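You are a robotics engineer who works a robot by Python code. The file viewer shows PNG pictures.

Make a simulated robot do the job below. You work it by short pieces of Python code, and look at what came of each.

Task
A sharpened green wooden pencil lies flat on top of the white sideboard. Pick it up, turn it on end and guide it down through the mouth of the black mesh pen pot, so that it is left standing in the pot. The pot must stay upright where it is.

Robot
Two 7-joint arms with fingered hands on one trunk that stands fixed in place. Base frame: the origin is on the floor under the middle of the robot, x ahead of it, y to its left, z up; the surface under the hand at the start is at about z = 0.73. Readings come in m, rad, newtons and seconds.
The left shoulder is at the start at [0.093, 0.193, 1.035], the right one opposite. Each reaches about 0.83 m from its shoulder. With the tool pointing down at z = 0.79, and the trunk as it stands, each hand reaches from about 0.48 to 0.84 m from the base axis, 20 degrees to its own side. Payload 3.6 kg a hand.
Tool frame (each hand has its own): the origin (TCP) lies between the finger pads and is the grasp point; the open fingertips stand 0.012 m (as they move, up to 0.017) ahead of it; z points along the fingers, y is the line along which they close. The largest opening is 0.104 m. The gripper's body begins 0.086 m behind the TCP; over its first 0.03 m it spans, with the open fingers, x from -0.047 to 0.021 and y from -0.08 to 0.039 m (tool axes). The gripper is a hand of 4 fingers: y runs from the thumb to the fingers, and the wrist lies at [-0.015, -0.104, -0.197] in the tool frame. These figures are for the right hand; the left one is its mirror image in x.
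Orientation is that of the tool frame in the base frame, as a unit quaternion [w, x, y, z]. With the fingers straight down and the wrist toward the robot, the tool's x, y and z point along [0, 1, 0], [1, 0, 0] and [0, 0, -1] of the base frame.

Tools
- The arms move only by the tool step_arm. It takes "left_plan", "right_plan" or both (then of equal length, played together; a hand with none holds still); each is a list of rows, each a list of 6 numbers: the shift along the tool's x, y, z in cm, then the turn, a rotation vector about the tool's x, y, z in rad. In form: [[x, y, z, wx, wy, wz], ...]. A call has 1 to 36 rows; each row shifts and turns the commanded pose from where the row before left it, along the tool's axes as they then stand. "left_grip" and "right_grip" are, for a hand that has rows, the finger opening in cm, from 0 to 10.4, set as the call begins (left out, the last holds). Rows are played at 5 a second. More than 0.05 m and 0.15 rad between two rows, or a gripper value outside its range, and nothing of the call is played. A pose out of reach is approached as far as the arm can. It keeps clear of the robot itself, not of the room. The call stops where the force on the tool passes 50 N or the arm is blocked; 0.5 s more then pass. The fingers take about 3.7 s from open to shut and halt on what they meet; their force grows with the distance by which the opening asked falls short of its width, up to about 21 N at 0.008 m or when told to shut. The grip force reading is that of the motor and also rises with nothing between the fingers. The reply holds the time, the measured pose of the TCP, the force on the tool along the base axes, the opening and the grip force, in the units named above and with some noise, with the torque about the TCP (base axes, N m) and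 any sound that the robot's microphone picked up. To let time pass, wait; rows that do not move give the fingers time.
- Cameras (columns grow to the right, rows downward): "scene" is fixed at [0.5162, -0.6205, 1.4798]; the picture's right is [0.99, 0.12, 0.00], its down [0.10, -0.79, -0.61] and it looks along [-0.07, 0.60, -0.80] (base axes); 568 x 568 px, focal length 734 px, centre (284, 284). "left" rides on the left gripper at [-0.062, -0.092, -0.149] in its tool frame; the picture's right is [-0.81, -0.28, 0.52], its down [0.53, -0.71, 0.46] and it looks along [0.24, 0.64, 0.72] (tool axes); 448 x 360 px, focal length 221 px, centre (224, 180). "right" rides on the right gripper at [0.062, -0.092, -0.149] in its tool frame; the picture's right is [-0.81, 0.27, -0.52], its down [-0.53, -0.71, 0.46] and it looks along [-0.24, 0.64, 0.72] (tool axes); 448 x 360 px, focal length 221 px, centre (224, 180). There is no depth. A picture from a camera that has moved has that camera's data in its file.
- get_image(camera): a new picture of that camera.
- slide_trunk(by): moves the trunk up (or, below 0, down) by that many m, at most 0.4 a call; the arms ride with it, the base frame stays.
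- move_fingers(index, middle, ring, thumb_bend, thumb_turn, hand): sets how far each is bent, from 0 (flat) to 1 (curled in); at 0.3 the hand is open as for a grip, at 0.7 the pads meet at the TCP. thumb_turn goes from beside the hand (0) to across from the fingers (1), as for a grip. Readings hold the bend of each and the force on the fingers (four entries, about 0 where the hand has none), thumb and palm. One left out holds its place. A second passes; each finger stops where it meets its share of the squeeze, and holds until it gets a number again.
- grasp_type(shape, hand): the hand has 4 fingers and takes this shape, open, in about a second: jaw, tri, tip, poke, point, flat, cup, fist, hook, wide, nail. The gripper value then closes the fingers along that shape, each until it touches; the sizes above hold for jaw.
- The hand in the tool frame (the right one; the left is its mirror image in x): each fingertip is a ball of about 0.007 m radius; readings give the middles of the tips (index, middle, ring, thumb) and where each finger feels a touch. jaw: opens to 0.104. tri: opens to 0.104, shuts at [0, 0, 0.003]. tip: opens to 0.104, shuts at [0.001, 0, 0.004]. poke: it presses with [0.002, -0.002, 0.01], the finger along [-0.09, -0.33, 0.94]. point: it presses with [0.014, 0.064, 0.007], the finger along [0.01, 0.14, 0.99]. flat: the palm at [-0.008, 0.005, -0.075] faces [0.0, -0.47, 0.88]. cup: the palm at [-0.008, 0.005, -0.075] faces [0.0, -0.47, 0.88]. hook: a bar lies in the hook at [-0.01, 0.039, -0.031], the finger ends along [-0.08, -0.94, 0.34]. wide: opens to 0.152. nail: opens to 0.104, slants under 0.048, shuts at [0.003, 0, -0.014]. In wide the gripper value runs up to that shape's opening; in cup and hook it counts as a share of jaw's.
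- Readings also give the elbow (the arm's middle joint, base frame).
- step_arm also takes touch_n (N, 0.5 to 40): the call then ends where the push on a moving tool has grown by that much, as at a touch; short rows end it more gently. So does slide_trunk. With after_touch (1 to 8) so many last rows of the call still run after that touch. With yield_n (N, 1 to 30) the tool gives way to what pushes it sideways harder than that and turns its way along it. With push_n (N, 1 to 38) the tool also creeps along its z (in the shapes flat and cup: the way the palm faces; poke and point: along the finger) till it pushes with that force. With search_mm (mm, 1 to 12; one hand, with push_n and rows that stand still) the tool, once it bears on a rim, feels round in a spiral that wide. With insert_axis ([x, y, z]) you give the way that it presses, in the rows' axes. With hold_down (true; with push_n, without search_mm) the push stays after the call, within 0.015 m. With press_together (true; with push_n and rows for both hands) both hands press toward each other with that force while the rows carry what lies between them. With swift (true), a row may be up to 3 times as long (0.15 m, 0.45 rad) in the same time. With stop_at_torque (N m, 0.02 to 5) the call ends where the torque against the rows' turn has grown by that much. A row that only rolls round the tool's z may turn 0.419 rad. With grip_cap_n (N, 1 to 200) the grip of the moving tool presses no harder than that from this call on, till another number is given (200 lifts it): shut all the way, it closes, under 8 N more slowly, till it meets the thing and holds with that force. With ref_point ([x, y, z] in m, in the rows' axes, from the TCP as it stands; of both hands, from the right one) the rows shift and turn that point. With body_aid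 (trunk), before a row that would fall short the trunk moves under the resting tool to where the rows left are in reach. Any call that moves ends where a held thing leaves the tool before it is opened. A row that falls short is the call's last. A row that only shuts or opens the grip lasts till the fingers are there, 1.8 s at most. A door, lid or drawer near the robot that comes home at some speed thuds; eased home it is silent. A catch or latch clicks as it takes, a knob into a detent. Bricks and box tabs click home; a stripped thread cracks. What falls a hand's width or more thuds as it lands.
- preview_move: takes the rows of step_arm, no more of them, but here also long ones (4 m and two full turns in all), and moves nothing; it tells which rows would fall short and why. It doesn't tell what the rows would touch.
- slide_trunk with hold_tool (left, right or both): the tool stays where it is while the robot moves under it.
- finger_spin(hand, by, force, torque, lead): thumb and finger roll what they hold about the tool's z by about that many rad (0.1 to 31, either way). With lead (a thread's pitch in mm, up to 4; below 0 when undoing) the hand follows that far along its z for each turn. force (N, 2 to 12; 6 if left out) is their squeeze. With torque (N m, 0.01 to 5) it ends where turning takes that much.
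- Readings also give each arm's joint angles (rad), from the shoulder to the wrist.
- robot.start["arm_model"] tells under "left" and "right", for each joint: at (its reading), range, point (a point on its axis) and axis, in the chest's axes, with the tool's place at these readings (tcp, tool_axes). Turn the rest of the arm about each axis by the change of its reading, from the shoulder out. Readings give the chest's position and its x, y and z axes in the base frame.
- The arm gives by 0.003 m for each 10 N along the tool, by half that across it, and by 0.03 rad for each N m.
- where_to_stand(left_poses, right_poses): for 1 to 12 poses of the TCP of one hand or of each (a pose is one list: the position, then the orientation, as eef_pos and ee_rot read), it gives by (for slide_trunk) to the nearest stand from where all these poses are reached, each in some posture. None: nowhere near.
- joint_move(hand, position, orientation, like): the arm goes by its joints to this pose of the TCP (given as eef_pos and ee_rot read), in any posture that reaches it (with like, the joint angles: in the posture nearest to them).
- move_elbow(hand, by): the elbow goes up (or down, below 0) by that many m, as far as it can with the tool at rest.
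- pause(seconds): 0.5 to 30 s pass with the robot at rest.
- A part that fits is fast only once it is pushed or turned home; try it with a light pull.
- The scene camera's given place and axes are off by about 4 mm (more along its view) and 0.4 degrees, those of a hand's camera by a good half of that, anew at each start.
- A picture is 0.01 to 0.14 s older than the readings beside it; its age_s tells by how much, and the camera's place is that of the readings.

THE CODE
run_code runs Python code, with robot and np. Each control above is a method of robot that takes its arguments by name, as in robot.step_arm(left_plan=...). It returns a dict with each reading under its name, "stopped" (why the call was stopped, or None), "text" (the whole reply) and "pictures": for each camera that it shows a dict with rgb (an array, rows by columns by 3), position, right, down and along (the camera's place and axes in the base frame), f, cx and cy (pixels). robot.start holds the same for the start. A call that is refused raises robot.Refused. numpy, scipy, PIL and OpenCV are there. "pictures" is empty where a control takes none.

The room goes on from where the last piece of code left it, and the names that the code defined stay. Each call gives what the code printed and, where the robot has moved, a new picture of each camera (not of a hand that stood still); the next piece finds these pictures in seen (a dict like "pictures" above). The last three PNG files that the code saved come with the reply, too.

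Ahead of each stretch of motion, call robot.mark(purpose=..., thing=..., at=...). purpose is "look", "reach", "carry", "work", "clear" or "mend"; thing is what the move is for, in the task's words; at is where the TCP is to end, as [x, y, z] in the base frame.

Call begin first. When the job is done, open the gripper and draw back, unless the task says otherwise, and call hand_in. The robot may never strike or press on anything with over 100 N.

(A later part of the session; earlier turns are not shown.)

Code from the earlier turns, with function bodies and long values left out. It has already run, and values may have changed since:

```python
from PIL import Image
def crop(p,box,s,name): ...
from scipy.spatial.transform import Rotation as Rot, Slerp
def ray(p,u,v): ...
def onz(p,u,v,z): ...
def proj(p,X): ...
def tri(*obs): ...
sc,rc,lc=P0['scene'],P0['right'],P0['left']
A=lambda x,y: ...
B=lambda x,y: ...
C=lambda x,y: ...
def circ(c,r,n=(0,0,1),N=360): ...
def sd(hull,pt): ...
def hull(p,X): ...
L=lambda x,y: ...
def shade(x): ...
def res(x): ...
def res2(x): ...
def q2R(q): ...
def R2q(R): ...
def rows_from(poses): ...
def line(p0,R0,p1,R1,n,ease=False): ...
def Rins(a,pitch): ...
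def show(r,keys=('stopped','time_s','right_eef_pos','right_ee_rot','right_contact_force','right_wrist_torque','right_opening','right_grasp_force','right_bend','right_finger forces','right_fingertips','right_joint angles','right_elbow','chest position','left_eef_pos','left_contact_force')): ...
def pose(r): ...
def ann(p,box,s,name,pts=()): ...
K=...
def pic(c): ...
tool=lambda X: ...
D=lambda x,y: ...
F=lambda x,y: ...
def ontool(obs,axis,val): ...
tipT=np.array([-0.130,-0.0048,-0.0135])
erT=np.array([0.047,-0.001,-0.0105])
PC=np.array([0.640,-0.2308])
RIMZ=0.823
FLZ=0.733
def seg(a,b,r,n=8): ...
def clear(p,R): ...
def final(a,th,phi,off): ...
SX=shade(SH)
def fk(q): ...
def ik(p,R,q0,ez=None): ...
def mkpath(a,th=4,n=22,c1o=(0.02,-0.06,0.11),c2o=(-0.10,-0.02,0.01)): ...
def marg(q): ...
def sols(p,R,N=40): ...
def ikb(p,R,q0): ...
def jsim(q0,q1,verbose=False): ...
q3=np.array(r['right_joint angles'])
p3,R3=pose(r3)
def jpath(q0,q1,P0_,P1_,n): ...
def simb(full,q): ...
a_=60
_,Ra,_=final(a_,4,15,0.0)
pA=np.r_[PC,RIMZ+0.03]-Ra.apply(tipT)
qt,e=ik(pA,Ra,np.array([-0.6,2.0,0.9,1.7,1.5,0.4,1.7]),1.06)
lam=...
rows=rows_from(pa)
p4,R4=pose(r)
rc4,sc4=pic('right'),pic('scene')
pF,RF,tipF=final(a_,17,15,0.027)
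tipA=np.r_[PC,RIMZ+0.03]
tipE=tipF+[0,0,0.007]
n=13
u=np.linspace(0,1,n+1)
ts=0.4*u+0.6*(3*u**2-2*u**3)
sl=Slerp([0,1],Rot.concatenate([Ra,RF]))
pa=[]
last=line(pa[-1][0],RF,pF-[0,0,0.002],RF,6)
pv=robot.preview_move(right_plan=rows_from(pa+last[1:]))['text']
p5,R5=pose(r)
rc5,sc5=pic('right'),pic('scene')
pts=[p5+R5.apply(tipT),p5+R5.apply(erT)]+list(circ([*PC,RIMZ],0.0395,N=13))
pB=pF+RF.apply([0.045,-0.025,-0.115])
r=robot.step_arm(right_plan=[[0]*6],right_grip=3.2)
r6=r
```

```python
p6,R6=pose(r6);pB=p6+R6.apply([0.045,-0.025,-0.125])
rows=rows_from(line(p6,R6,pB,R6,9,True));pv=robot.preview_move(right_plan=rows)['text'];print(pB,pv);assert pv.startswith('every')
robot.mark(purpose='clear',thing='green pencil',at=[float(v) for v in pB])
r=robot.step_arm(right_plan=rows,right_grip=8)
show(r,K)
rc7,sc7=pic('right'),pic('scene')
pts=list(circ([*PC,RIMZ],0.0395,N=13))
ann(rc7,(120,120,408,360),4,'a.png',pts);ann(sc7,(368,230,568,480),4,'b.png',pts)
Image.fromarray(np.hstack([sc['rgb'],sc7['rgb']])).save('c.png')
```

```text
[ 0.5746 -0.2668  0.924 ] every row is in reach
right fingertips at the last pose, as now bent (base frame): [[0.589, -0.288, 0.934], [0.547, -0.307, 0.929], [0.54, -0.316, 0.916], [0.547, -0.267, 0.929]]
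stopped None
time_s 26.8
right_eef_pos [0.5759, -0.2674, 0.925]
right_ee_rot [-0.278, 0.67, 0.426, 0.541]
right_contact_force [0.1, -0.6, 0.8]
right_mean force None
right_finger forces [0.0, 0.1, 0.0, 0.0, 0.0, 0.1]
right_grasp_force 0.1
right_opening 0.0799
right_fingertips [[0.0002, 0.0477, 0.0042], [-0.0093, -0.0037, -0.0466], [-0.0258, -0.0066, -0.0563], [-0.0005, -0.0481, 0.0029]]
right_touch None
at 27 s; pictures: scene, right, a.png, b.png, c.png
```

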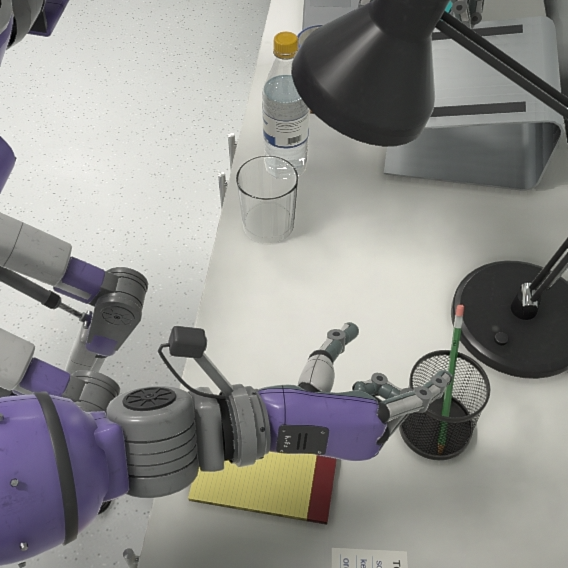

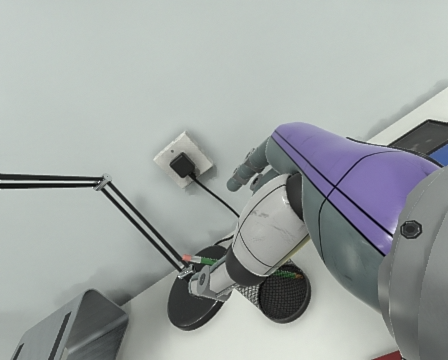

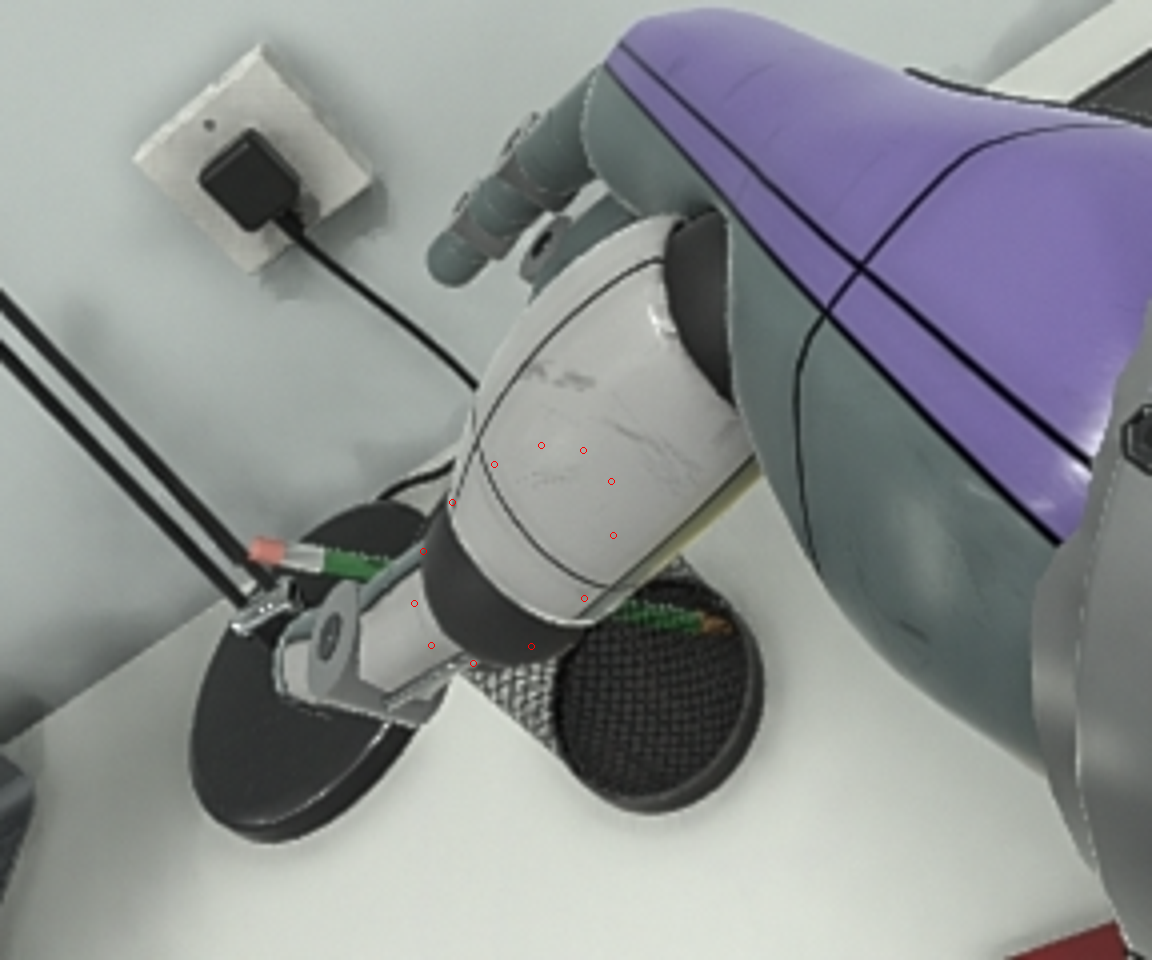

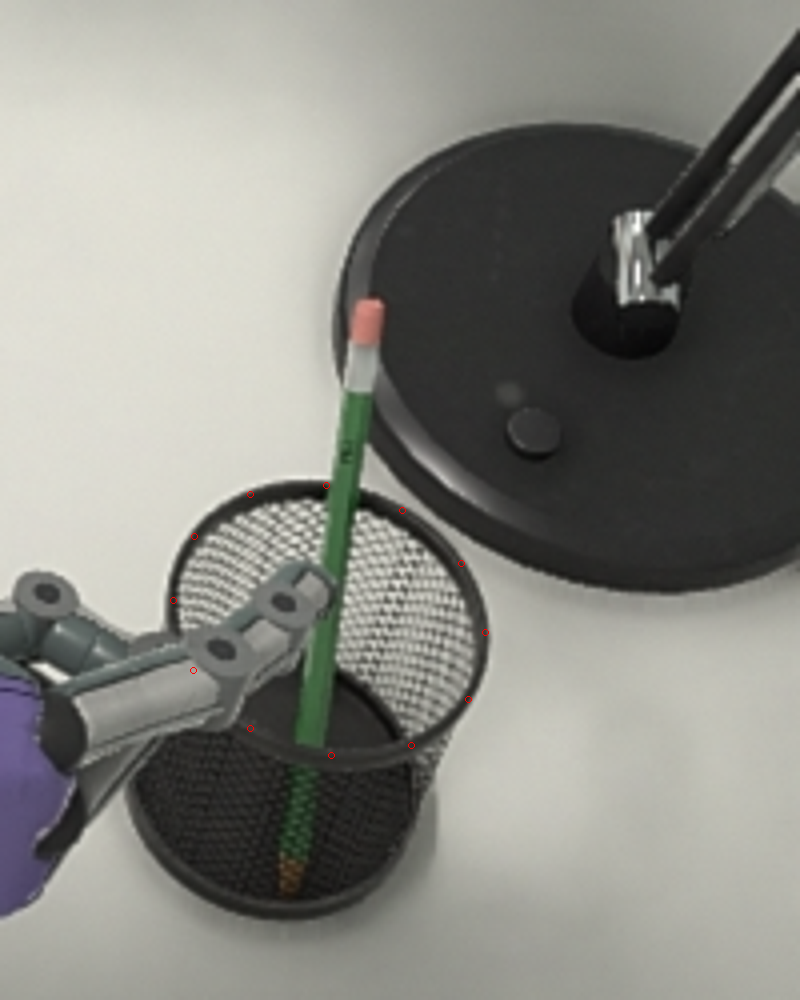

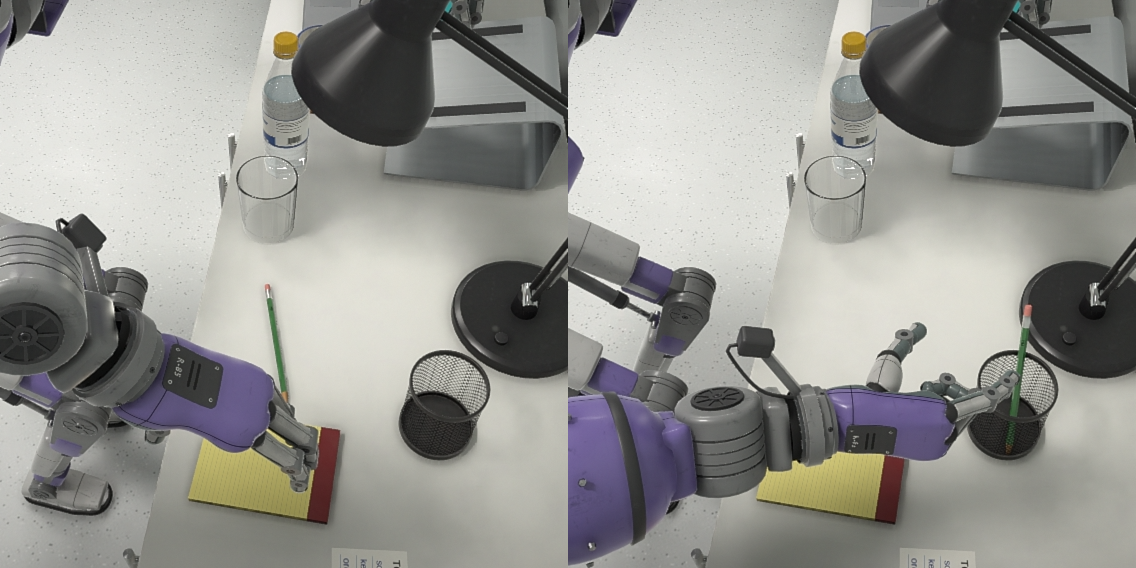

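```python
e_,_=tri((rc7,120+250/4,120+548/4),(sc7,368+370/4,230+300/4));t_,_=tri((rc7,120+738/4,120+628/4),(sc7,368+288/4,230+903/4))
v=e_-t_;print(e_,t_,np.linalg.norm(v),np.degrees(np.arccos(v[2]/np.linalg.norm(v))),np.linalg.norm(t_[:2]-PC))
p,R=pose(r);tips=p+R.apply(r['right_fingertips']);pen=np.linspace(t_,e_,30)
print(np.linalg.norm(tips[:,None]-pen[None],axis=2).min(),clear(p,R))
```

```text
[ 0.6418 -0.1669  0.8752] [ 0.6446 -0.2676  0.7325] 0.17478457202490735 35.23318515333666 0.03713510099596521
0.13065942019798135 0.09380123349601766
at 27 s; pictures: none, as the robot has not moved
```

Request:
hand_in()

```text
Handed in.
```

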